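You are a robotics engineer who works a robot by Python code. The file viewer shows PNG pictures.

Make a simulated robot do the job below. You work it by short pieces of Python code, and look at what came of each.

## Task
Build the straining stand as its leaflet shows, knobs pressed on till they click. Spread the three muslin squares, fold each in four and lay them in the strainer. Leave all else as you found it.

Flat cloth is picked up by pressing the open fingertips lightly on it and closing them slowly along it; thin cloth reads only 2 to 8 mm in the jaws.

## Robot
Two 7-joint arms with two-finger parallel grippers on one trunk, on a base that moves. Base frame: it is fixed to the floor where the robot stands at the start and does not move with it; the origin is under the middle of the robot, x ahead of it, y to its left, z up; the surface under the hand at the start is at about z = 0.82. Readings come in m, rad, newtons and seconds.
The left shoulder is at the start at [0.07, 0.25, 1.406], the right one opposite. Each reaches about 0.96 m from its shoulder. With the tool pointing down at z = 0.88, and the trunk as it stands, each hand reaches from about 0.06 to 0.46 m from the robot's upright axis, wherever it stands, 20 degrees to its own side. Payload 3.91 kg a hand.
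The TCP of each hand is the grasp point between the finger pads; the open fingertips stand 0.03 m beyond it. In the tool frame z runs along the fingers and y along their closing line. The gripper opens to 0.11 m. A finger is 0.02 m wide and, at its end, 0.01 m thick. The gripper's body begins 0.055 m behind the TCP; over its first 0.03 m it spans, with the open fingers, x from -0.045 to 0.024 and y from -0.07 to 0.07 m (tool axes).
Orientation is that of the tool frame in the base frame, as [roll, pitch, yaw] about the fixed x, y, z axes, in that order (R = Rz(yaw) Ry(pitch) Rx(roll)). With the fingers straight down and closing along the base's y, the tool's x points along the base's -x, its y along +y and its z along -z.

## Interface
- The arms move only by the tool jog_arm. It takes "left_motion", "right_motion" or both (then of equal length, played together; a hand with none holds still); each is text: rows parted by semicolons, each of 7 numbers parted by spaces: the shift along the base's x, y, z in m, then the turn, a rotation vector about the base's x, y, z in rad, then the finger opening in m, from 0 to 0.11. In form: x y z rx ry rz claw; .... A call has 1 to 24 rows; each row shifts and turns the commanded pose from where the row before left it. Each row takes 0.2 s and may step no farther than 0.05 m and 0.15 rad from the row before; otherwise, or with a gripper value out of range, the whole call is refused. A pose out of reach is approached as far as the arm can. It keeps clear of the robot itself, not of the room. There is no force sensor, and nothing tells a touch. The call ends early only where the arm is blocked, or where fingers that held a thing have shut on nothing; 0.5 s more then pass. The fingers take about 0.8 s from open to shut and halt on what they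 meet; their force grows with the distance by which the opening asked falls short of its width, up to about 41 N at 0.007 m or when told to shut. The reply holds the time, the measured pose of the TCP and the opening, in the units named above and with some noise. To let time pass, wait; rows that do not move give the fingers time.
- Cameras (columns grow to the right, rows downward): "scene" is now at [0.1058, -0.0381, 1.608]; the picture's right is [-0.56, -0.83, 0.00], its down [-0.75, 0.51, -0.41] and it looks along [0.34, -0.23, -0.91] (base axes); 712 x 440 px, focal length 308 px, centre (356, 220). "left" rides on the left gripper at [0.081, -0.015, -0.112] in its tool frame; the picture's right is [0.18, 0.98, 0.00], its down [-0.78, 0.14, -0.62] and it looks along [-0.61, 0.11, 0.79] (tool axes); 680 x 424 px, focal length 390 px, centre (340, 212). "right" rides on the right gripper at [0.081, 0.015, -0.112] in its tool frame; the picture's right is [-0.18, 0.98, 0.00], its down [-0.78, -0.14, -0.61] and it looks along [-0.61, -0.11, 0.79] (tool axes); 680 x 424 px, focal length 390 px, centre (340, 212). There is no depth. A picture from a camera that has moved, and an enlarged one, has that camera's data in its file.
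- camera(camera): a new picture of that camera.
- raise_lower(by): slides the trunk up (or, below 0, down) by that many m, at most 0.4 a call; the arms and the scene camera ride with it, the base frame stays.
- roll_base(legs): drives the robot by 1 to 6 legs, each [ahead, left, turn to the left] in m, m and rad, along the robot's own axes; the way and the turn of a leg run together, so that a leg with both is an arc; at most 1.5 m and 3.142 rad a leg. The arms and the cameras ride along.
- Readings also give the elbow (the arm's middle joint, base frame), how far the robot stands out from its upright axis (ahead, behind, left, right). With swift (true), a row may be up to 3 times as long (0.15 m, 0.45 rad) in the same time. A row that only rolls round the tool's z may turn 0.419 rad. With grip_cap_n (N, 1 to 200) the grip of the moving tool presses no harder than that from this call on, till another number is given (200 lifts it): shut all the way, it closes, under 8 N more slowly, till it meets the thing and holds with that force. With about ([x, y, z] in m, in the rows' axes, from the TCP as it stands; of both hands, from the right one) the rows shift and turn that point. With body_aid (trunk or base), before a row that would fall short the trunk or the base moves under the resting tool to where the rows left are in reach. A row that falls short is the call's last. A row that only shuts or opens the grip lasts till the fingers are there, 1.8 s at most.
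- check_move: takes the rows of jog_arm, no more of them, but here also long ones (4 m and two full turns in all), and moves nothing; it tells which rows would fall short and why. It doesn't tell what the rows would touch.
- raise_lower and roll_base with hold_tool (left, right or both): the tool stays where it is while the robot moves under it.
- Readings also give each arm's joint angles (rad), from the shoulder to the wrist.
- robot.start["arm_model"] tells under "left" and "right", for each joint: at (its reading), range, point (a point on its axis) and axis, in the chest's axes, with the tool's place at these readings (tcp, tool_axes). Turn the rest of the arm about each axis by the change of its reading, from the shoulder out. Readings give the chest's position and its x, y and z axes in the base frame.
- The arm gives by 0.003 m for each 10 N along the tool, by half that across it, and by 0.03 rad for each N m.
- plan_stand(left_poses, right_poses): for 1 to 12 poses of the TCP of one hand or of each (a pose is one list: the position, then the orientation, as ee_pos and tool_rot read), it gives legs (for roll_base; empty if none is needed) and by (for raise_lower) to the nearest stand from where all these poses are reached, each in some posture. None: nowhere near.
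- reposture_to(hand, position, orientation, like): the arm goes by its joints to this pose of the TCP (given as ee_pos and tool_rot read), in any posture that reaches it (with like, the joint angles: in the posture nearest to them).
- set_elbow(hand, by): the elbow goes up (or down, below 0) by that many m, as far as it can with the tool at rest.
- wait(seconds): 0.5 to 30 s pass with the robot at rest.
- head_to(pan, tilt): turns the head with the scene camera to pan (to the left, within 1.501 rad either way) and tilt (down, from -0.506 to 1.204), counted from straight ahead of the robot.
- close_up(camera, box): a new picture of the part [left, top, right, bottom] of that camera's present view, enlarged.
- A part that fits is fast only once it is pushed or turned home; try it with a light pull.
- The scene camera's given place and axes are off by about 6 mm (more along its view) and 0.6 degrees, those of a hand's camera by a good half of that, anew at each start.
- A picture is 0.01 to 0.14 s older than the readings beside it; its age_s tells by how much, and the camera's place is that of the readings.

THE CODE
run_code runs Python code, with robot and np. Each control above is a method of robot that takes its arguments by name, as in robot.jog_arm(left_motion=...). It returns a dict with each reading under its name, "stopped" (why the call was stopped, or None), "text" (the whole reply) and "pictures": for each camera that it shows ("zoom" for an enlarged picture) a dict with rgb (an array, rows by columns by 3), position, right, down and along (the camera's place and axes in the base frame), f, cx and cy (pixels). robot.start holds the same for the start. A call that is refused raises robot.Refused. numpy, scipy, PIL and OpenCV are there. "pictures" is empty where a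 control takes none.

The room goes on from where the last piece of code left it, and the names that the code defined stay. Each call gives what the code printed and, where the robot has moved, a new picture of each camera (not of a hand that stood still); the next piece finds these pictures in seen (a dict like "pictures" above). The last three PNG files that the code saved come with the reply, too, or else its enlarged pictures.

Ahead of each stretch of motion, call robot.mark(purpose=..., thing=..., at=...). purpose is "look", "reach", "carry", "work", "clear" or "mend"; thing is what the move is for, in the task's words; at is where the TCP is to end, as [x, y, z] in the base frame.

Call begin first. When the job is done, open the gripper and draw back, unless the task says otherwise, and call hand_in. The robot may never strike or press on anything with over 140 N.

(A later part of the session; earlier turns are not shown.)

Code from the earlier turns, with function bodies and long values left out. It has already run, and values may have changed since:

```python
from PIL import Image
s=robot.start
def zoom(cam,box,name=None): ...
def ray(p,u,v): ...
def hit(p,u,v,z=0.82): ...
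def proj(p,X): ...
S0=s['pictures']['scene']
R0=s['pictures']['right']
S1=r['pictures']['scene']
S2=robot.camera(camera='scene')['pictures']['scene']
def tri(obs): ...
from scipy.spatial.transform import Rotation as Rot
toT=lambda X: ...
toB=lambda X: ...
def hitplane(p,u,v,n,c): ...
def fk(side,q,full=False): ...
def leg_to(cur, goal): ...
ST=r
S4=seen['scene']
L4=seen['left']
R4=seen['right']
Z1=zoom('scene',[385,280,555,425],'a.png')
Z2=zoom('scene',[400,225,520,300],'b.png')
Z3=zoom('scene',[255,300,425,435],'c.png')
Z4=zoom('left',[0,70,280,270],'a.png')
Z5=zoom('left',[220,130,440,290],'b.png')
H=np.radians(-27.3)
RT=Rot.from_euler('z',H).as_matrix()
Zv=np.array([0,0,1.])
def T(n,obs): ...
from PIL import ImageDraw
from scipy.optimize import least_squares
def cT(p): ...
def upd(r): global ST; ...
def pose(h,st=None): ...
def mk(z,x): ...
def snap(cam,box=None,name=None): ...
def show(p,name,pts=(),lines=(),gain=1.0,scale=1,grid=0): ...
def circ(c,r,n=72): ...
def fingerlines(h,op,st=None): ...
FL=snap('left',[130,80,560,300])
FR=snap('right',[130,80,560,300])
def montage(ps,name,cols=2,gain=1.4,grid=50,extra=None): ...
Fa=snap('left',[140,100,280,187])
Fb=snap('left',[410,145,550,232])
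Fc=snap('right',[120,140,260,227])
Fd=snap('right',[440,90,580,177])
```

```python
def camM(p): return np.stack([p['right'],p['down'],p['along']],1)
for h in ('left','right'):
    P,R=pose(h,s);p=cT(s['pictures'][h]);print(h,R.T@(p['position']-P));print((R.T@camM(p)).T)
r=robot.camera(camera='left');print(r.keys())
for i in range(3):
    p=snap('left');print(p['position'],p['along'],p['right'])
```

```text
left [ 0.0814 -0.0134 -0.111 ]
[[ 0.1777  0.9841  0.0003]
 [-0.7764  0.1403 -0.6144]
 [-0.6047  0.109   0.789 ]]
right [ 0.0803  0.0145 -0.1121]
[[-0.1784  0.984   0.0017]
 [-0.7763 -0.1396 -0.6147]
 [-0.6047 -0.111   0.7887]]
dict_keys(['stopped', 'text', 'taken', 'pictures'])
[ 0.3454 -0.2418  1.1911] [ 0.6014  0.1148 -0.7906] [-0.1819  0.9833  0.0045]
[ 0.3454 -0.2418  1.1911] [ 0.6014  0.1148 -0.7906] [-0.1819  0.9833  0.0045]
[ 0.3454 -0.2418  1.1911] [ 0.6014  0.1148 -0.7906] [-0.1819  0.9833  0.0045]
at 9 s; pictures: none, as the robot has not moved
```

```python
MOUNT={}
for h,sg in (('left',1),('right',-1)):
    al=np.array([-0.6047,0.1095*sg,0.789]);al/=np.linalg.norm(al)
    rt=np.array([0.1095*sg,0.6047,0]);rt/=np.linalg.norm(rt)
    MOUNT[h]=(np.array([0.081,-0.0147*sg,-0.112]),np.stack([rt,np.cross(al,rt),al],1))
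def toolof(p,h=None):
    h=h or p['cam'];q=p.get('raw',p);t,M=MOUNT[h]
    C=camM(q);u_,_,vt=np.linalg.svd(C);C=u_@vt
    R=C@M.T;return q['position']-R@t,R
CAL={'left':np.zeros(6),'right':np.zeros(6),'scene':np.zeros(6)}
def cal(p,c=None,cam=None):
    cam=cam or p['cam'];raw=p.get('raw') or {k:p[k] for k in ('position','right','down','along')}
    c=CAL[cam] if c is None else c
    C=camM(raw);q=dict(p);q['raw']=raw;q['cam']=cam
    q['position']=raw['position']+C@c[:3];C2=C@Rot.from_rotvec(c[3:6]).as_matrix()
    q['right'],q['down'],q['along']=C2.T
    return q
FOBS={'left':[(Fa,[0.01,-0.055,0.03],(342,86)),(Fa,[-0.01,-0.055,0.03],(348,306)),(Fb,[0.01,0.055,0.03],(328,75)),(Fb,[-0.01,0.055,0.03],(248,251))],
 'right':[(Fc,[0.01,-0.055,0.03],(336,83)),(Fc,[-0.01,-0.055,0.03],(432,284)),(Fd,[0.01,0.055,0.03],(262,72)),(Fd,[-0.01,0.055,0.03],(248,308))]}
FLIN={'left':[(Fa,[0.01,-0.055],(128,424)),(Fa,[-0.01,-0.055],(283,424)),(Fb,[0.01,0.055],(532,424)),(Fb,[-0.01,0.055],(318,424))],
 'right':[(Fc,[0.01,-0.055],(128,424)),(Fc,[-0.01,-0.055],(370,424)),(Fd,[0.01,0.055],(540,424)),(Fd,[-0.01,0.055],(318,424))]}
def fres(h,c,w=0.01):
    e=[]
    for p,X,uv in FOBS[h]:
        P,R=toolof(p,h);X=np.array(X);X[0]=np.sign(X[0])*w;e+=list((proj(cal(p,c),P+R@X)-uv)/2.)
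    for p,X,uv in FLIN[h]:
        P,R=toolof(p,h);q=cal(p,c);a=proj(q,P+R@np.array([np.sign(X[0])*w,X[1],0.03]));b=proj(q,P+R@np.array([np.sign(X[0])*w,X[1],0.0]))
        d=(b-a)/np.linalg.norm(b-a);e.append((d[0]*(uv[1]-a[1])-d[1]*(uv[0]-a[0]))/4.)
    return np.array(e)
PRI=np.array([0.004,0.004,0.012,0.006,0.006,0.006])
for h in ('left','right'):
    o=least_squares(lambda c:np.r_[fres(h,c[:6],c[6]),c[:6]/PRI],np.r_[np.zeros(6),0.01],x_scale=0.001)
    print(h,o.x,np.round(fres(h,o.x[:6],o.x[6]),1));CAL[h]=o.x[:6]
    print(toolof(Fa if h=='left' else Fc),pose(h)[0])
```

```text
left [-0.0019  0.0002 -0.0009  0.0057 -0.0015  0.0091  0.0099] [-0.6  1.2 -0.2 -2.3  0.6 -2.  -0.4  2.5  1.   0.6 -0.7  0.4]
(array([ 0.4259, -0.2264,  1.0789]), array([[-1.    , -0.0037, -0.0035],
       [-0.0038,  1.    ,  0.0039],
       [ 0.0035,  0.0039, -1.    ]])) [ 0.4268 -0.2274  1.0795]
right [ 0.0002 -0.0012  0.0186  0.0009 -0.0017  0.0052  0.0096] [-0.2  0.1  0.2 -0.5 -0.1 -0.1 -0.1  0.5  0.3 -0.2  0.1  0.3]
(array([ 0.2533, -0.632 ,  0.9715]), array([[-1.    , -0.0024, -0.0006],
       [-0.0024,  1.    ,  0.0008],
       [ 0.0006,  0.0008, -1.    ]])) [ 0.253  -0.6317  0.9714]
at 9 s; pictures: none, as the robot has not moved
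```

```python
_snap=snap
def snap(cam,box=None,name=None):
    p=_snap(cam,box,name);return cal(p)
def grab(p,cam): 
    q=cT(p);q['cam']=cam;return cal(q)
for n,c in dict(S0='scene',S1='scene',S2='scene',S3='scene',S4='scene',Z1='scene',Z2='scene',Z3='scene',Z6='scene',L0='left',L4='left',Z4='left',Z5='left',R0='right',R4='right').items():
    globals()[n]=grab(globals()[n],c)
robot.mark(purpose='reach',thing='jar',at=list(toB([0.62,-0.16,0.92])))
r=upd(robot.raise_lower(by=-0.15,hold_tool='both'));print(r['text'])
```

```text
time_s: 11.6
left_ee_pos: [0.2754, -0.3979, 1.0804]
left_tool_rot: [3.138, -0.005, 2.67]
left_opening: 0.1099
left_joint angles: [1.45, 0.147, -1.4, 1.716, -1.667, 1.742, -1.588]
left_elbow: [0.4161, -0.0581, 1.2118]
right_ee_pos: [-0.065, -0.6769, 0.9722]
right_tool_rot: [3.142, -0.002, 2.671]
right_opening: 0.1099
right_joint angles: [-0.817, 1.182, 0.691, 2.306, 1.265, -1.627, 0.454]
right_elbow: [-0.4361, -0.6481, 1.15]
trunk travel left (down, up): [-0.691, 0.249]
robot x, y, heading: [-0.1325, -0.1018, -0.476]
stands out: [0.55, 0.29, 0.34, 0.71]
chest position: [-0.129, -0.1059, 1.256]
chest axes: [[0.8891, -0.4578, -0.0028], [0.4578, 0.8891, 0.002], [0.0016, -0.003, 1.0]]
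head pan, tilt: [-0.002, 0.819]
at 12 s; pictures: scene
```

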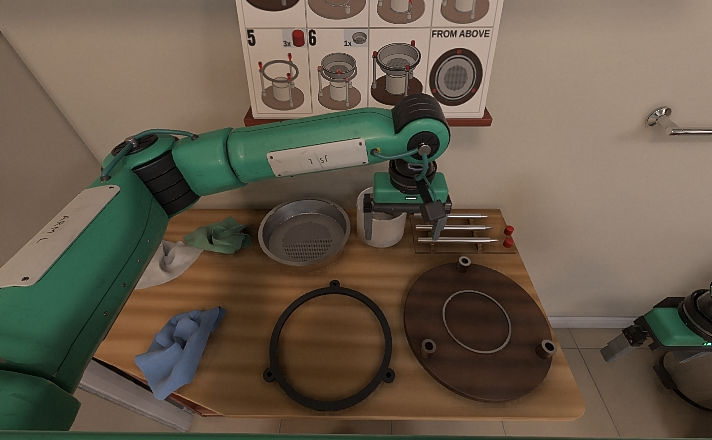

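```python
S5=snap('scene')
A1=snap('scene',[400,245,560,365]);A2=snap('scene',[405,190,525,265]);A3=snap('scene',[255,270,405,390]);A4=snap('scene',[340,175,440,255])
montage([A1,A2,A3,A4],'a.png',gain=1.5)
B1=snap('left',[60,55,180,130]);B2=snap('left',[420,60,540,135]);B3=snap('left',[0,115,180,235]);B4=snap('right',[490,85,610,160])
montage([B1,B2,B3,B4],'b.png',gain=1.5)
Rr=dict(R0);Rr['rgb']=R0['rgb'];show(R0,'c.png',gain=1.5,scale=2,grid=50)
```

```text
at 12 s; pictures: _m.png, b.png, c.png
```

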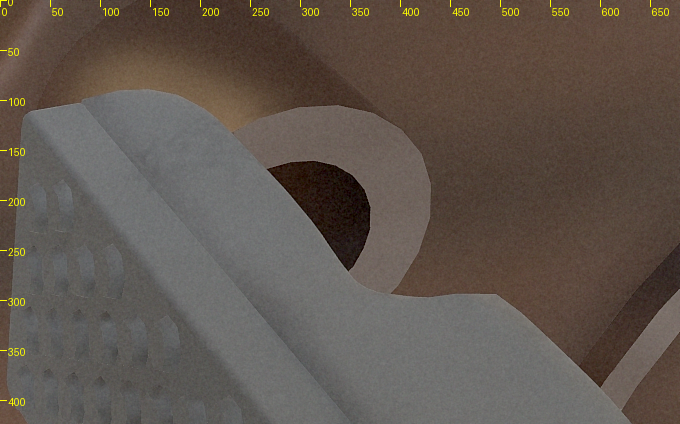

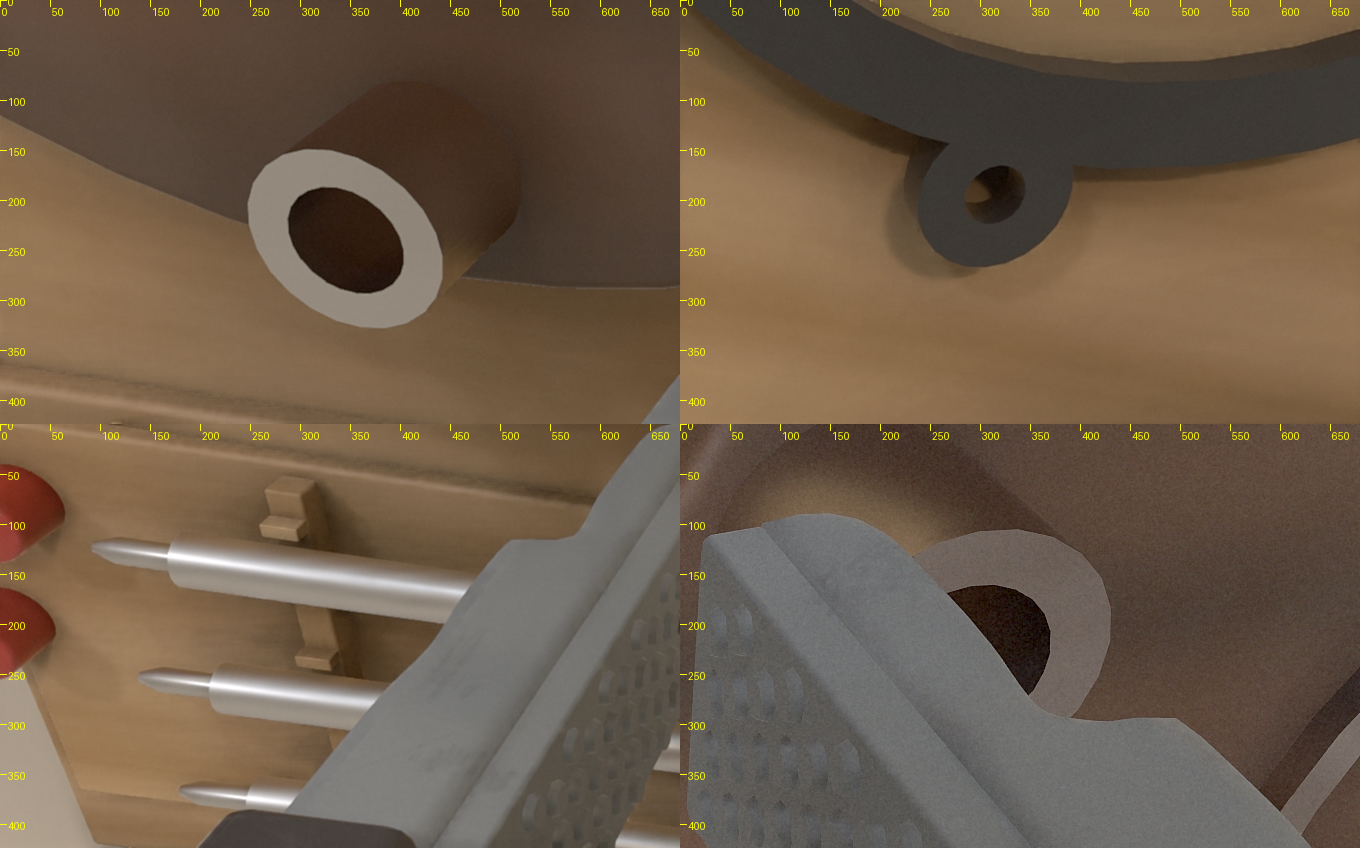

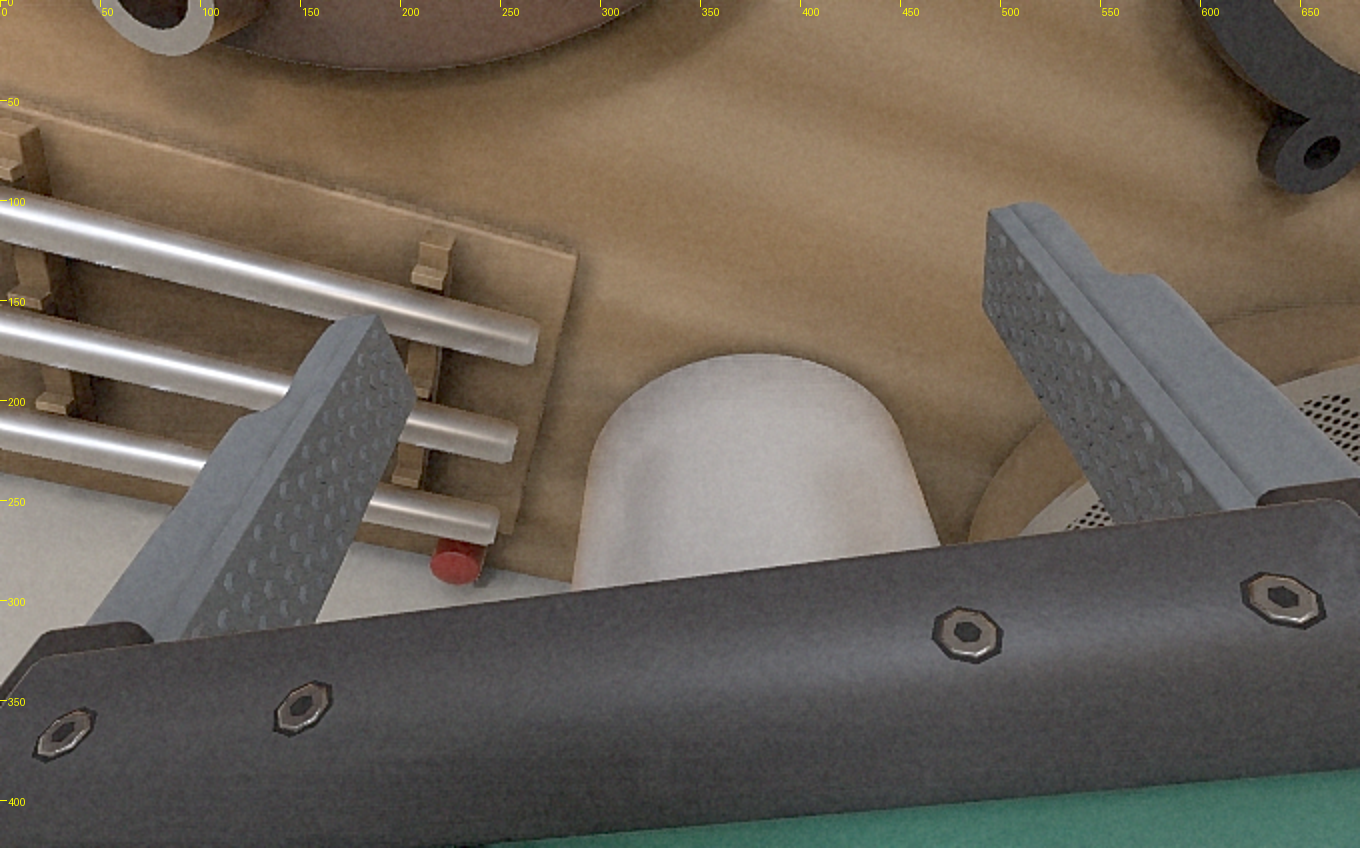

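```python
def render(p,pts=(),lines=(),gain=1.0,scale=1,grid=0,px=()):
    im=np.clip(255*(p['rgb']/255.)**(1/gain),0,255).astype(np.uint8)
    im=Image.fromarray(im)
    if scale!=1: im=im.resize((int(im.width*scale),int(im.height*scale)),Image.BICUBIC)
    d=ImageDraw.Draw(im)
    for X in pts:
        u,v=proj(p,X)*scale;d.line([u-4,v,u+4,v],fill=(0,255,0));d.line([u,v-4,u,v+4],fill=(0,255,0))
    for uv in px:
        u,v=np.array(uv)*scale;d.ellipse([u-1,v-1,u+1,v+1],fill=(255,0,255))
    for L in lines:
        L=np.array(L)
        if ((L-p['position'])@p['along']).min()<0.01: continue
        uv=proj(p,L)*scale;d.line([tuple(a) for a in uv],fill=(0,255,255))
    if grid:
        for u in range(0,p['rgb'].shape[1],grid): d.line([u*scale,0,u*scale,6],fill=(255,255,0));d.text((u*scale+2,6),str(u),fill=(255,255,0))
        for v in range(0,p['rgb'].shape[0],grid): d.line([0,v*scale,6,v*scale],fill=(255,255,0));d.text((8,v*scale-4),str(v),fill=(255,255,0))
    return im
def show(p,name,**kw): render(p,**kw).save(name)
def montage(ps,name,cols=2,gain=1.4,grid=50,extra=None,**kw0):
    ims=[render(p,gain=gain,grid=grid,**{**kw0,**(extra[i] if extra else {})}) for i,p in enumerate(ps)]
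    w=max(i.width for i in ims);h=max(i.height for i in ims)
    rows=(len(ims)+cols-1)//cols
    M=Image.new('RGB',(w*cols,h*rows))
    for i,im in enumerate(ims): M.paste(im,((i%cols)*w,(i//cols)*h))
    M.save(name)
montage([A1,A2,A3,A4],'a.png',gain=1.5)
```

```text
at 12 s; pictures: a.png
```

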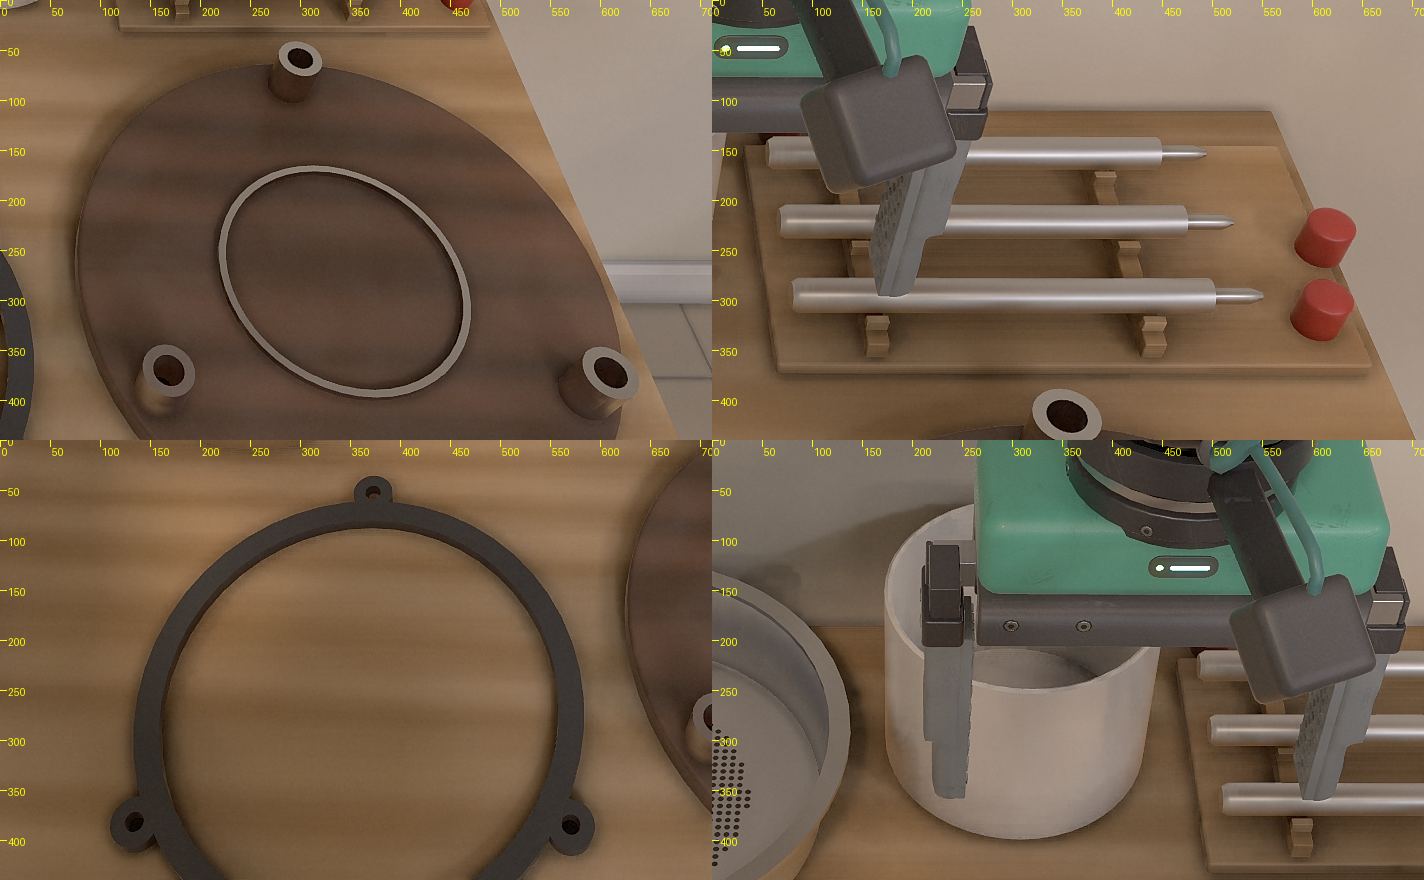

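```python
OBS={
'sf':[(Z1,(299,38)),(Z2,(305,396)),(A1,(300,58)),(A2,(355,414)),(B1,(346,239)),(Z4,(258,58))],
'sl':[(Z1,(198,274)),(A1,(169,370)),(Z3,(611,231))],
'sr':[(Z1,(508,277)),(A1,(610,372)),(B4,(300,222))],
'lf':[(Z3,(348,41)),(A3,(373,52)),(B2,(315,194)),(R0,(661,75.5))],
'll':[(Z3,(170,308)),(A3,(134,382))],'lr':[(Z3,(499,311)),(A3,(571,385))],
't1':[(Z2,(484,275)),(A2,(551,296)),(B3,(92,123))],'t2':[(Z2,(461,204)),(A2,(521,223)),(B3,(138,253))],'t3':[(Z2,(439,136)),(A2,(494,153)),(B3,(179,367))],
'b1':[(A2,(81,296)),(R0,(266.5,171.5)),(Z5,(107,133))],'b2':[(A2,(68,222)),(R0,(256.5,221)),(Z5,(106,219))],'b3':[(A2,(55,152)),(R0,(247.5,263)),(Z5,(104,296))],
'rk':[(A2,(66,363)),(R0,(288,127)),(Z5,(136,52))],
'tc':[(Z2,(503,89)),(A2,(560,111)),(B3,(95,420))],
}
def pw(p): # pixel sigma
    return max(1.0,p['f']/900)*1.2 if p['cam']=='scene' else max(0.8,p['f']/500)
names=list(OBS);X0=np.array([hit(OBS[n][0][0],*OBS[n][0][1],0.85) for n in names])
def adj(p,x):
    c={'scene':x[0:6],'left':x[6:12],'right':x[12:18]}[p['cam']];q=cal(p,c)
    if p is R0: q['position']=q['position']+x[18:21]
    elif p['cam']=='right': q['position']=q['position']+x[21:24]
    elif p['cam']=='left': q['position']=q['position']+x[24:27]
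    return q
def res(x):
    X=dict(zip(names,x[27:].reshape(-1,3)));e=[]
    for n in names:
        for p,uv in OBS[n]: e+=list((proj(adj(p,x),X[n])-uv)/pw(p))
    e+=list(x[0:6]/np.array([0.005,0.005,0.02,0.008,0.008,0.008]))+list(x[6:12]/PRI)+list(x[12:18]/PRI)+list(x[18:21]/0.004)+list(x[21:27]/0.002)
    e+=list(fres('left',x[6:12],0.0097)*0.6)+list(fres('right',x[12:18],0.0097))
    for g in (('sf','sl','sr'),('lf','ll','lr'),('t1','t2','t3','b1','b2','b3')):
        e+=[(X[a][2]-X[g[0]][2])/0.0007 for a in g[1:]]
    d=lambda a,b:np.linalg.norm(X[a]-X[b])
    e+=[(d(a,b)-d('sf','sl'))/0.0004 for a,b in (('sf','sr'),('sl','sr'),('lf','ll'),('lf','lr'),('ll','lr'))]
    # left fingertips in scene zoom
    P,R=toolof(B1);P=P+x[24:27]
    for Xf,uv in (([0.01,0.055,0.03],(254,358)),([0.01,-0.055,0.03],(590,360))): e+=list((proj(adj(A4,x),P+R@np.array(Xf))-uv)/4)
    return np.array(e)
x0=np.r_[np.zeros(6),CAL['left'],CAL['right'],np.zeros(9),X0.ravel()]
o=least_squares(res,x0,x_scale=0.001,loss='soft_l1');x=o.x
print(o.cost,x[:6],x[6:12],x[12:18],x[18:27],sep='\n')
XX=dict(zip(names,x[27:].reshape(-1,3)))
for n in names: print(n,XX[n],[np.round(proj(adj(p,x),XX[n])-uv,1).tolist() for p,uv in OBS[n]])
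print(res(x)[-4:]*4, np.linalg.norm(XX['sf']-XX['sl'])/3**.5)
```

```text
15.128511874468822
[-0.0026  0.0037 -0.003  -0.0002 -0.0111 -0.005 ]
[-0.0016  0.0002 -0.0009  0.0049 -0.003   0.0071]
[ 0.0002 -0.0015  0.0185 -0.0011 -0.0013  0.0052]
[-0.0008  0.0023 -0.0037  0.0006  0.0001  0.0003  0.     -0.0011  0.0007]
sf [ 0.501  -0.4052  0.8676] [[-0.0, -0.2], [-0.6, -0.1], [0.3, 0.2], [-0.2, 1.8], [2.7, 0.8], [-2.1, 1.1]]
sl [ 0.2963 -0.288   0.8677] [[0.7, 1.1], [-0.3, 0.2], [-0.3, -0.7]]
sr [ 0.2971 -0.5239  0.8677] [[-0.1, -0.0], [-0.0, 0.5], [0.1, 0.3]]
lf [ 0.4576 -0.0904  0.8291] [[0.5, 0.3], [0.2, -0.1], [2.8, -1.4], [-0.1, -0.0]]
ll [0.253  0.0271 0.829 ] [[-0.0, -0.2], [-0.1, -0.2]]
lr [ 0.2535 -0.2087  0.8291] [[0.3, -0.5], [-0.1, 0.1]]
t1 [ 0.5834 -0.5178  0.846 ] [[-0.3, 0.2], [0.2, -1.1], [0.1, -0.6]]
t2 [ 0.6278 -0.5175  0.846 ] [[-0.3, 0.1], [0.8, -1.7], [0.5, -1.1]]
t3 [ 0.6726 -0.5173  0.846 ] [[0.2, 0.7], [0.4, -1.0], [0.4, -0.2]]
b1 [ 0.5822 -0.3051  0.846 ] [[-1.5, -1.0], [-0.0, -0.0], [-0.5, -0.7]]
b2 [ 0.626  -0.3046  0.846 ] [[-1.5, 0.3], [-0.1, 0.1], [-0.6, -0.3]]
b3 [ 0.6707 -0.3043  0.846 ] [[-0.1, 1.3], [0.0, 0.0], [-0.3, 0.7]]
rk [ 0.5556 -0.2981  0.8285] [[-0.3, 2.4], [0.2, -0.1], [-1.4, 3.1]]
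tc [ 0.7308 -0.5765  0.8165] [[-0.2, -0.5], [-0.1, -0.6], [-0.1, -1.0]]
[ 1.7337 -0.4187  1.3054 -1.2855] 0.13618729198956717
at 12 s; pictures: none, as the robot has not moved
```

```python
CAL['scene']=x[:6].copy();CAL['left']=x[6:12].copy();CAL['right']=x[12:18].copy()
for n in 'S0 S1 S2 S3 S4 S5 Z1 Z2 Z3 Z4 Z5 Z6 L0 L4 R0 R4 A1 A2 A3 A4 B1 B2 B3 B4'.split(): globals()[n]=cal(globals()[n])
def cdist(p,c,r,uvs):
    C=proj(p,circ(c,r,720));out=[]
    m=C.mean(0)
    for uv in uvs:
        d=np.linalg.norm(C-uv,axis=1);i=d.argmin();t=C[(i+1)%720]-C[i-1];t/=np.linalg.norm(t)
        out.append(t[0]*(uv[1]-C[i][1])-t[1]*(uv[0]-C[i][0]))
    return np.array(out)
def fitcirc(obs,x0,fz=None,fr=None):
    def f(a):
        e=[cdist(p,[a[0],a[1],a[2]],a[3],np.array(u,float)) for p,u in obs]
        if fz is not None: e.append([(a[2]-fz)*1e5])
        if fr is not None: e.append([(a[3]-fr)*1e5])
        return np.concatenate(e)
    o=least_squares(f,x0,x_scale=0.001,diff_step=1e-5);return o.x,np.round(o.fun,1)
print('jar rim',fitcirc([(A4,[(173,150),(200,95),(250,67),(300,247),(340,250),(400,238),(185,200)]),(Z5,[(320,290),(200,320),(250,298),(400,305),(450,335),(487,372)])],[0.63,-0.2,0.93,0.055]))
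print('jar bot',fitcirc([(A4,[(310,399),(250,388),(200,360),(380,380),(415,350)]),(Z5,[(330,121),(250,139),(400,139),(450,180),(205,175)])],[0.63,-0.2,0.82,0.055],fz=0.82))
print('seat out',fitcirc([(A1,[(219,252),(313,165),(471,310),(378,397),(250,185),(440,375)])],[0.36,-0.4,0.84,0.06],fz=0.838))
print('seat in',fitcirc([(A1,[(226,252),(313,171),(463,310),(378,389)])],[0.36,-0.4,0.84,0.06],fz=0.838))
print('plate',fitcirc([(A1,[(78,250),(150,105),(250,65),(450,110),(580,250)])],[0.36,-0.4,0.83,0.16],fz=0.832))
print('ring out',fitcirc([(A3,[(134,295),(584,270),(373,62),(200,140),(540,150)])],[0.32,-0.09,0.829,0.12],fz=0.829))
print('ring in',fitcirc([(A3,[(160,295),(558,275),(373,82)]),(Z3,[(340,385)])],[0.32,-0.09,0.829,0.11],fz=0.829))
print('sock out',fitcirc([(B1,[(248,208),(312,149),(443,270),(380,328)])],[0.5,-0.405,0.8677,0.014],fz=0.8677))
print('sock in',fitcirc([(B1,[(288,220),(328,187),(404,258),(365,294)])],[0.5,-0.405,0.8677,0.008],fz=0.8677))
print('lug in',fitcirc([(B2,[(285,198),(322,166),(345,190),(308,224)])],[0.457,-0.09,0.829,0.005],fz=0.829))
print('rod',hit(A2,400,278,0.846),hit(A2,400,313,0.846),'pin',hit(A2,520,289,0.846),hit(A2,520,305,0.846),'shoulder',hit(A2,503,296,0.846),'supports',hit(A2,166,322,0.845),hit(A2,442,324,0.845))
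d=np.linalg.norm(XX['b1']-A2['position']);print(np.arccos(ray(A2,400,278)@ray(A2,400,313))*np.linalg.norm(hit(A2,400,296,0.846)-A2['position']),np.arccos(ray(A2,520,289)@ray(A2,520,305))*np.linalg.norm(hit(A2,520,296,0.846)-A2['position']))
T=lambda n,obs:print(n,*tri(obs))
T('ledgeR',[(S5,(492,120)),(S4,(470,183)),(S1,(473,267)),(S0,(543,60))]);T('ledgeL',[(S1,(265,309)),(S0,(305,82)),(S4,(263,183))])
T('leafletTR',[(S4,(489,16)),(S1,(463,130)),(S2,(181,117))])
C1=snap('scene',[245,185,365,275]);C2=snap('scene',[485,210,545,255]);C3=snap('left',[390,130,650,295]);
montage([C1,C2,C3],'a.png',gain=1.5)
```

```text
jar rim (array([ 0.6399, -0.2074,  0.9301,  0.0652]), array([-1. , -1.3, -0.6, -3.6, -0.2,  5.1,  5.1, -0.8, -0.6, -0.2, -1.2, -3.1,  2.3]))
jar bot (array([ 0.643 , -0.2072,  0.82  ,  0.0655]), array([ 0.3, -1.6,  0.3,  0.5,  2.4,  0.8, -1.2,  0.1,  0.3, -1.7,  0. ]))
seat out (array([ 0.3664, -0.407 ,  0.838 ,  0.0723]), array([ 0. , -0.1,  0.5,  0.5, -0.1, -0.8,  0. ]))
seat in (array([ 0.3663, -0.407 ,  0.838 ,  0.0682]), array([ 0. , -0.1,  0. , -0. ,  0. ]))
plate (array([ 0.3679, -0.4057,  0.832 ,  0.1543]), array([ 1.1, -1.9, -0.3,  3.1, -1.6, -0. ]))
ring out (array([ 0.3199, -0.0907,  0.829 ,  0.1288]), array([-0. ,  1.1,  1.8, -0.5, -2.1,  0. ]))
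ring in (array([ 0.321 , -0.0908,  0.829 ,  0.1144]), array([ 0.2,  0.2, -0.2, -0.2, -0. ]))
sock out (array([ 0.5008, -0.4042,  0.8677,  0.0139]), array([ 0., -0.,  0., -0.,  0.]))
sock in (array([ 0.5009, -0.4042,  0.8677,  0.0083]), array([-0.1,  0.1, -0.1,  0.1, -0. ]))
lug in (array([ 0.4579, -0.0898,  0.829 ,  0.005 ]), array([-0.1,  0.1, -0.1,  0.1, -0. ]))
rod [ 0.5929 -0.4522  0.846 ] [ 0.5725 -0.4472  0.846 ] pin [ 0.5867 -0.5048  0.846 ] [ 0.5774 -0.5021  0.846 ] shoulder [ 0.5826 -0.496   0.846 ] supports [ 0.5676 -0.3421  0.845 ] [ 0.5671 -0.4648  0.845 ]
0.015776119253674455 0.007207943484888204
ledgeR [ 0.587  -0.3941  1.192 ] [array([ 0.5, -0.5]), array([ 0.8, -0.7]), array([-0.4,  2. ]), array([-0.2, -1. ])]
ledgeL [0.5891 0.0641 1.1877] [array([0.1, 1.2]), array([-0.5, -0.9]), array([ 0.4, -0.3])]
leafletTR [ 0.6916 -0.3746  1.4801] [array([ 0.1, -0.3]), array([-0., -0.]), array([0.1, 0.3])]
at 12 s; pictures: a.png
```

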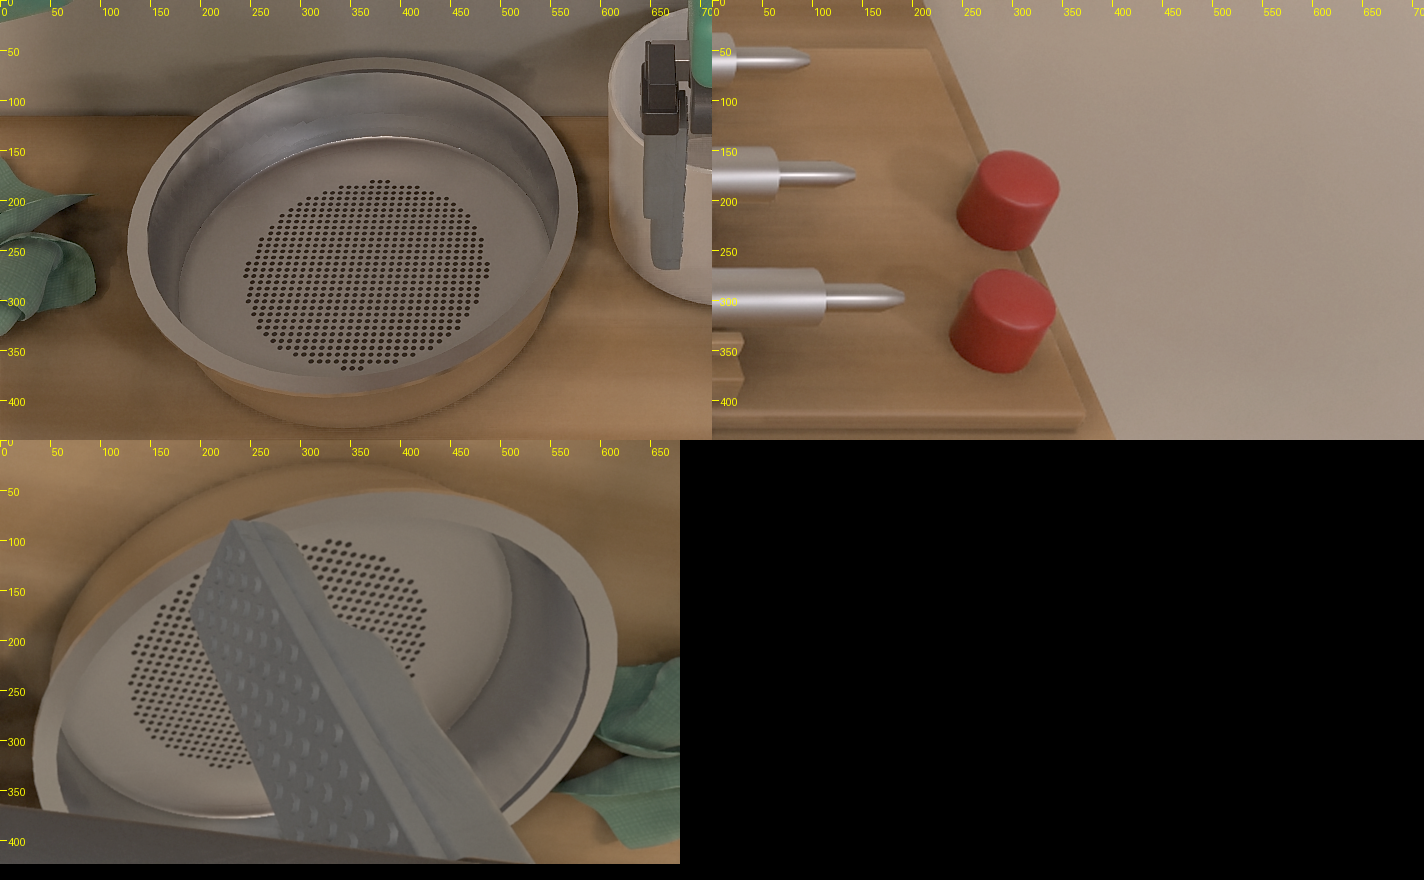

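```python
print('str out',fitcirc([(C1,[(128,250),(380,57),(578,205),(330,396),(200,120),(520,315)]),(C3,[(33,315),(410,51),(617,200),(150,148),(560,335)])],[0.61,0,0.88,0.12]))
print('str in',fitcirc([(C1,[(147,245),(380,68),(559,205),(330,376)]),(C3,[(57,315),(400,76),(590,200)])],[0.61,0,0.88,0.11]))
print('str floor',fitcirc([(C1,[(385,137),(178,290),(540,215),(250,177)]),(C3,[(512,150),(220,377),(450,290)])],[0.61,0,0.825,0.10]))
for uvt,uvb in (((307,176),(290,250)),((303,299),(285,373))):
    print([hit(C2,*uvt,z) for z in (0.85,0.854,0.858)],hit(C2,*uvb,0.828))
print(hit(C2,265,176,0.854),hit(C2,348,180,0.854), hit(R0,228,283,0.854))
from scipy.spatial.transform import Slerp
def tool(h):
    return toolof(snap(h))
OPEN={'left':0.11,'right':0.11}
def rv(R): return Rot.from_matrix(R).as_rotvec()
def plan(start,wps,vmax=0.045,wmax=0.135,blend=0.35,n=None,ease=True):
    """start=(P,R,open); wps=[(P,R,open[,speed factor])]; returns dense-then-resampled list of poses"""
    K=[start]+[(np.array(w[0],float),w[1],w[2]) for w in wps]
    sp=[w[3] if len(w)>3 else 1.0 for w in wps]
    dur=[max(np.linalg.norm(K[i+1][0]-K[i][0])/vmax,np.linalg.norm(rv(K[i+1][1]@K[i][1].T))/wmax,abs(K[i+1][2]-K[i][2])/0.03,1e-3)/sp[i] for i in range(len(wps))]
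    t=np.r_[0,np.cumsum(dur)];Tt=t[-1]
    sl=Slerp(t,Rot.from_matrix([k[1] for k in K]))
    Ps=np.array([k[0] for k in K]);Os=np.array([k[2] for k in K])
    N=n or int(np.ceil(Tt+(1.0 if ease and Tt>2 else 0)))
    N=max(N,1)
    w=np.ones(N)
    if ease and N>=3: w[0]=0.55;w[-1]=0.45
    ts=np.cumsum(w)/w.sum()*Tt;ts[-1]=Tt
    return [(np.array([np.interp(a,t,Ps[:,j]) for j in range(3)]),sl(min(a,Tt)).as_matrix(),float(np.interp(a,t,Os))) for a in ts]
def rows(start,seq):
    out=[];P,R=start[0],start[1]
    for p,r_,o in seq:
        d=toB(p-P);w=toB(rv(r_@R.T));out.append(' '.join('%.5f'%a for a in (*d,*w,min(max(o,0),0.11))));P,R=p,r_
    return out
CMD={}
def prep(left=None,right=None,fromcmd=(),**kw):
    W={h:w for h,w in (('left',left),('right',right)) if w}
    st={h:((*CMD[h],OPEN[h]) if h in fromcmd else (*tool(h),OPEN[h])) for h in W}
    N=max(len(plan(st[h],W[h],**kw)) for h in W)
    kw2={k:v for k,v in kw.items() if k!='n'}
    sq={h:plan(st[h],W[h],n=N,**kw2) for h in W}
    return st,sq,{h:rows(st[h],sq[h]) for h in W},N
def chk(left=None,right=None,**kw):
    st,sq,rw,N=prep(left,right,**kw)
    r=robot.check_move(**{h+'_motion':'; '.join(rw[h][:24]) for h in rw});print(N,'rows:',r['text']);return r
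def brief():
    for h in ('left','right'):
        P,R=tool(h);print(h,P,'z',R[:,2],'x',R[:,0],'open',ST[h+'_opening'],'q',ST[h+'_joint angles'],'elb',toT(ST[h+'_elbow']))
def move(left=None,right=None,fromcmd=(),jog={},quiet=False,**kw):
    st,sq,rw,N=prep(left,right,fromcmd,**kw)
    nc=int(np.ceil(N/24));cut=np.linspace(0,N,nc+1).round().astype(int)
    for a,b in zip(cut[:-1],cut[1:]):
        r=upd(robot.jog_arm(**{h+'_motion':'; '.join(rw[h][a:b]) for h in rw},**jog))
        for h in rw: OPEN[h]=sq[h][b-1][2];CMD[h]=sq[h][b-1][:2]
        if r.get('stopped'): print(r['text']);break
    if not quiet: print(N,'rows, t',r['time_s']);brief()
    return r
def mark(purpose,thing,P): robot.mark(purpose=purpose,thing=thing,at=[float(a) for a in toB(P)])
def fwd(pitch,yaw=0):
    """tool pitched forward from straight down by pitch deg, heading yaw deg (to the left); camera on the near/lower side"""
    a=np.radians(pitch);y=np.radians(yaw);f=np.array([np.cos(y),np.sin(y),0])
    return mk(f*np.sin(a)-Zv*np.cos(a),-f*np.cos(a)-Zv*np.sin(a))
U=np.array([1.,0,0]);V=np.array([0,1.,0])
Rj=fwd(35);Gj=np.array([0.641,-0.207+0.064,0.922])
r=chk(left=[(Gj+[-0.035,0,0.055],Rj,0.04),(Gj,Rj,0.04),(Gj+[-0.04,0,0.06],Rj,0.04),([0.366,-0.343,0.99],Rj,0.04),([0.366,-0.343,0.935],Rj,0.04)]);print(r.keys())
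```

```text
str out (array([ 0.6008, -0.0051,  0.874 ,  0.1193]), array([ 0.9,  0.8,  3.1,  4.2, -2.4, -2.7,  3.9,  2.4,  0.7, -8.9, -2.9]))
str in (array([ 0.6008, -0.0055,  0.8743,  0.1102]), array([ 0.1, -0.1,  0.2, -0. , -0.1, -0.1, -0. ]))
str floor (array([ 0.6005, -0.0053,  0.8226,  0.1046]), array([-0.8,  0.2,  0.7,  0.4, -0.7, -1. ,  1.4]))
[array([ 0.6233, -0.5603,  0.85  ]), array([ 0.6198, -0.5577,  0.854 ]), array([ 0.6163, -0.5551,  0.858 ])] [ 0.6149 -0.5607  0.828 ]
[array([ 0.5792, -0.5448,  0.85  ]), array([ 0.5759, -0.5423,  0.854 ]), array([ 0.5727, -0.5398,  0.858 ])] [ 0.5711 -0.5452  0.828 ]
[ 0.6197 -0.5462  0.854 ] [ 0.6184 -0.5685  0.854 ] [ 0.6943 -0.3183  0.854 ]
18 rows: every row is in reach
dict_keys(['stopped', 'text', 'every row is in reach', 'pictures'])
at 12 s; pictures: scene
```

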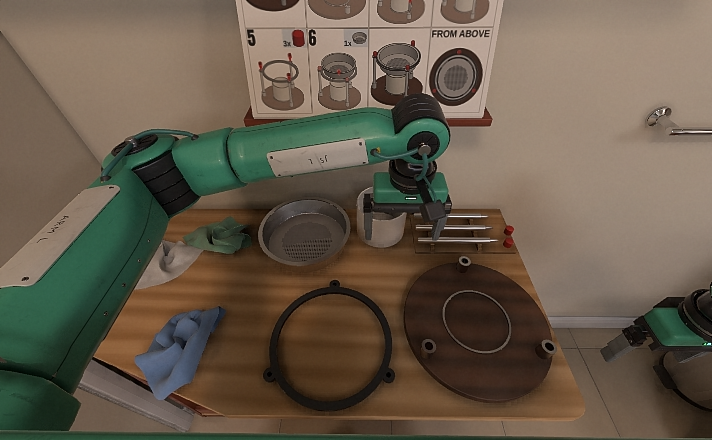

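```python
mark('reach','jar',Gj)
r=move(left=[(Gj+[-0.03,0,0.05],Rj,0.04)])
print(r['pictures'].keys())
J1=snap('left');J2=snap('scene',[330,140,450,260])
ex=dict(lines=[circ([0.641,-0.207,0.93],0.065),circ([0.641,-0.207,0.82],0.065),circ([0.6007,-0.005,0.874],0.12)])
montage([J1,J2],'a.png',**ex)
```

```text
7 rows, t 14.1
left [ 0.6099 -0.1424  0.9729] z [ 0.5694  0.0008 -0.8221] x [-0.8221  0.0007 -0.5694] open 0.0401 q [1.382, 0.316, -1.641, 1.59, -2.358, 1.311, -1.731] elb [0.3793 0.2048 1.1808]
right [ 0.2534 -0.6316  0.9718] z [-0.0009 -0.0006 -1.    ] x [-1.     -0.004   0.0009] open 0.1099 q [-0.817, 1.182, 0.695, 2.306, 1.267, -1.628, 0.452] elb [-0.0902 -0.7758  1.1478]
dict_keys([])
at 14 s; pictures: scene, left, a.png
```

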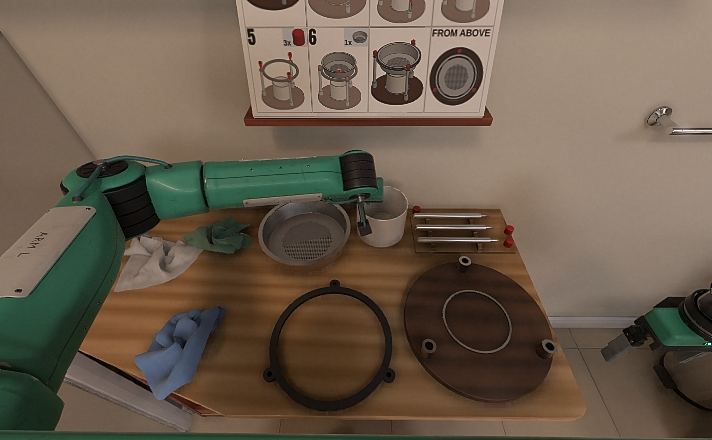

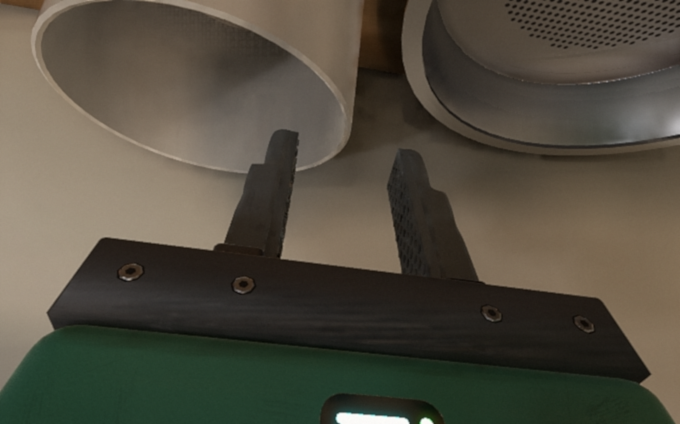

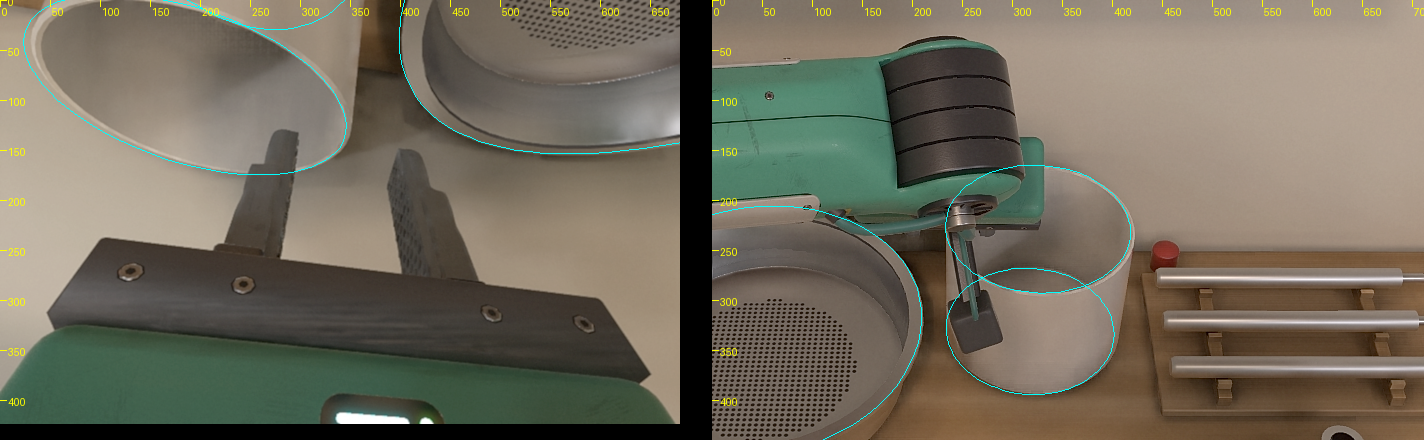

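```python
def grip(h,o,cap=None,extra=0):
    rw='; '.join(['0 0 0 0 0 0 %.4f'%o]*(1+extra))
    kw={'grip_cap_n':cap} if cap else {}
    r=upd(robot.jog_arm(**{h+'_motion':rw},**kw));OPEN[h]=o;print(h,'opening',r[h+'_opening'],'t',r['time_s']);return r
Gj=np.array([0.641,-0.1425,0.922])
move(left=[(Gj,Rj,0.03,0.7)])
grip('left',0.0)
J1=snap('left');J2=snap('scene',[330,140,450,260])
montage([J1,J2],'a.png',**ex)
```

```text
2 rows, t 15.0
left [ 0.6405 -0.1425  0.921 ] z [ 0.5754  0.0018 -0.8179] x [-0.8179  0.0019 -0.5754] open 0.03 q [1.323, 0.271, -1.676, 1.433, -2.403, 1.196, -1.766] elb [0.3782 0.1873 1.157 ]
right [ 0.2534 -0.6315  0.9718] z [-0.0008 -0.0007 -1.    ] x [-1.     -0.004   0.0008] open 0.1099 q [-0.817, 1.182, 0.695, 2.306, 1.267, -1.63, 0.452] elb [-0.0902 -0.7758  1.1478]
left opening 0.0072 t 15.5
at 16 s; pictures: scene, left, a.png
```

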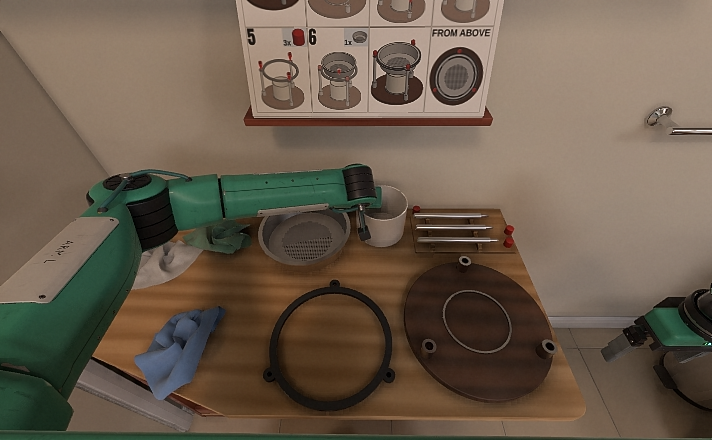

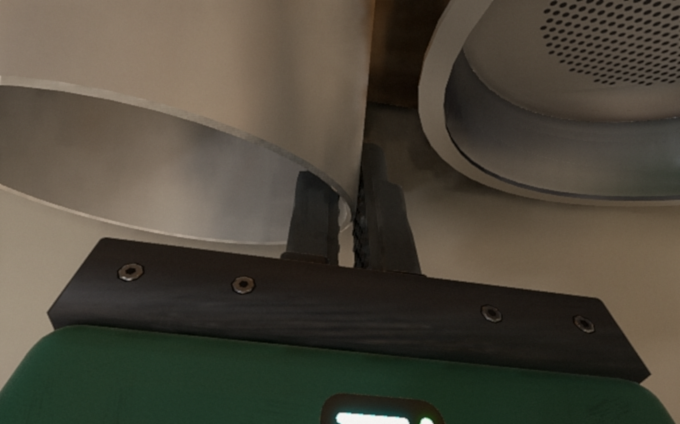

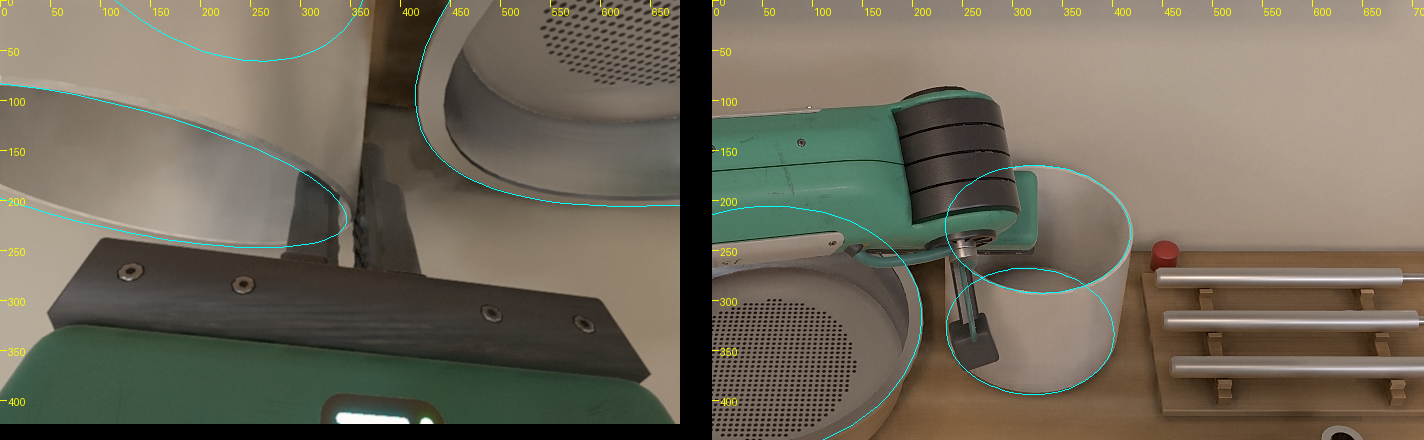

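```python
seat=np.array([0.3658,-0.4065,0.832])
off=np.array([0,0.0645,0.101])
mark('carry','jar',seat+off)
move(left=[(Gj+[-0.005,0,0.03],Rj,0,0.6),(Gj+[-0.04,-0.02,0.07],Rj,0),(seat+off+[0.02,0.015,0.06],Rj,0),(seat+off+[0,0,0.045],Rj,0,0.7),(seat+off+[0,0,0.016],Rj,0,0.5)])
J1=snap('left');J2=snap('scene',[410,250,550,370]);J3=snap('right')
P,R=tool('left');jb=P-off
ex=dict(lines=[circ(jb,0.065),circ(jb+[0,0,0.11],0.065),circ([0.3663,-0.407,0.838],0.0723)])
montage([J1,J2,J3],'a.png',**ex)
```

```text
12 rows, t 18.5
left [ 0.366  -0.3418  0.9492] z [ 0.5767 -0.0011 -0.8169] x [-0.8169 -0.0045 -0.5767] open 0.0072 q [1.321, -0.185, -1.782, 1.735, -2.41, 1.693, -1.176] elb [0.3769 0.0066 1.1561]
right [ 0.2532 -0.6321  0.9714] z [-0.001  -0.0004 -1.    ] x [-1.     -0.0036  0.001 ] open 0.1099 q [-0.817, 1.183, 0.689, 2.306, 1.265, -1.627, 0.456] elb [-0.0904 -0.7759  1.149 ]
at 19 s; pictures: scene, left, a.png
```

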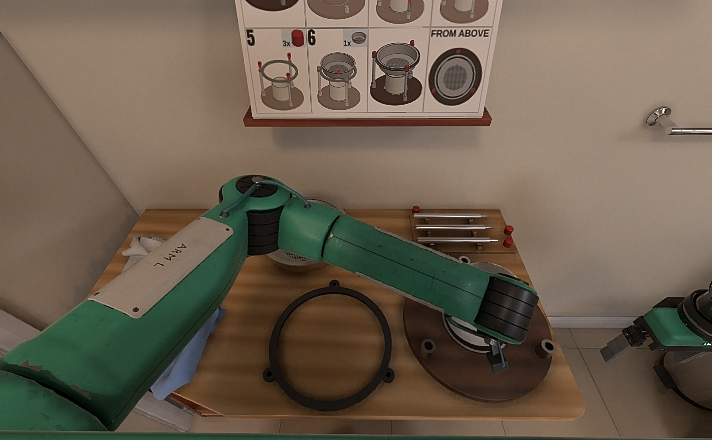

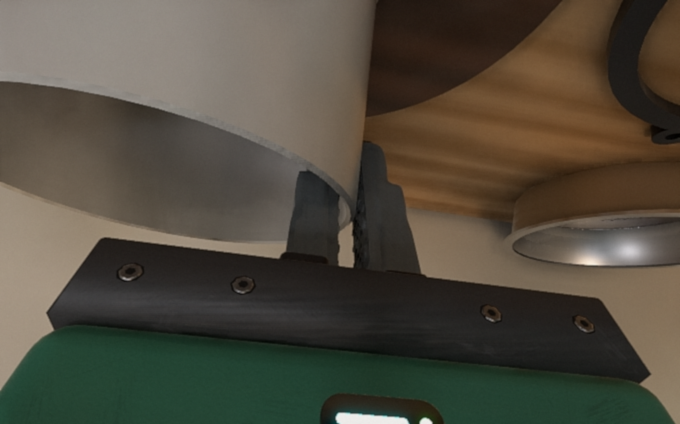

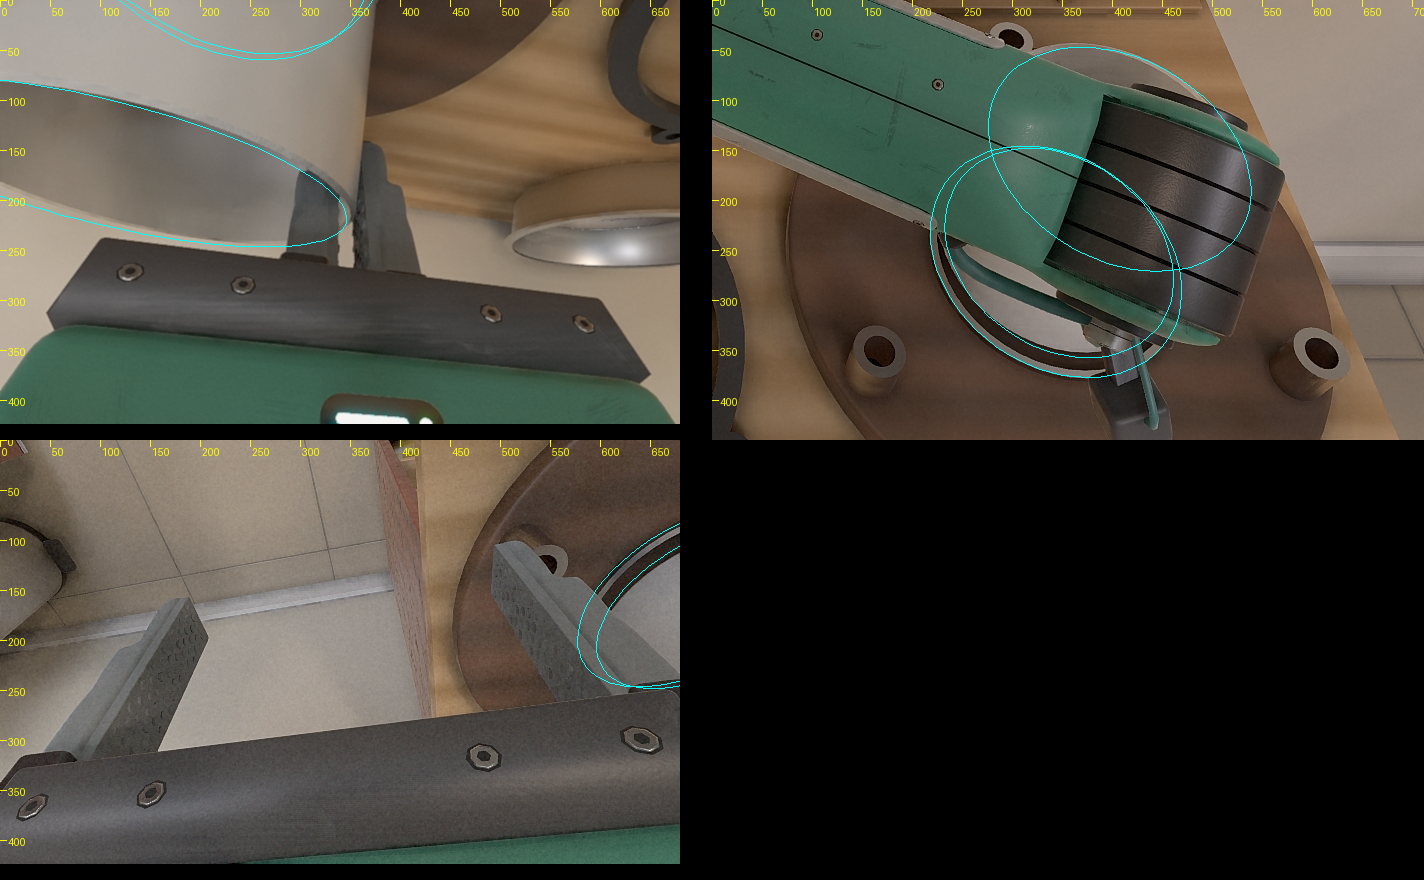

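```python
J2=snap('scene',[435,305,505,360]);J3=snap('right',[570,70,680,200])
montage([J2,J3],'a.png',**ex)
montage([J2,J3],'b.png')
```

```text
at 19 s; pictures: a.png, b.png
```

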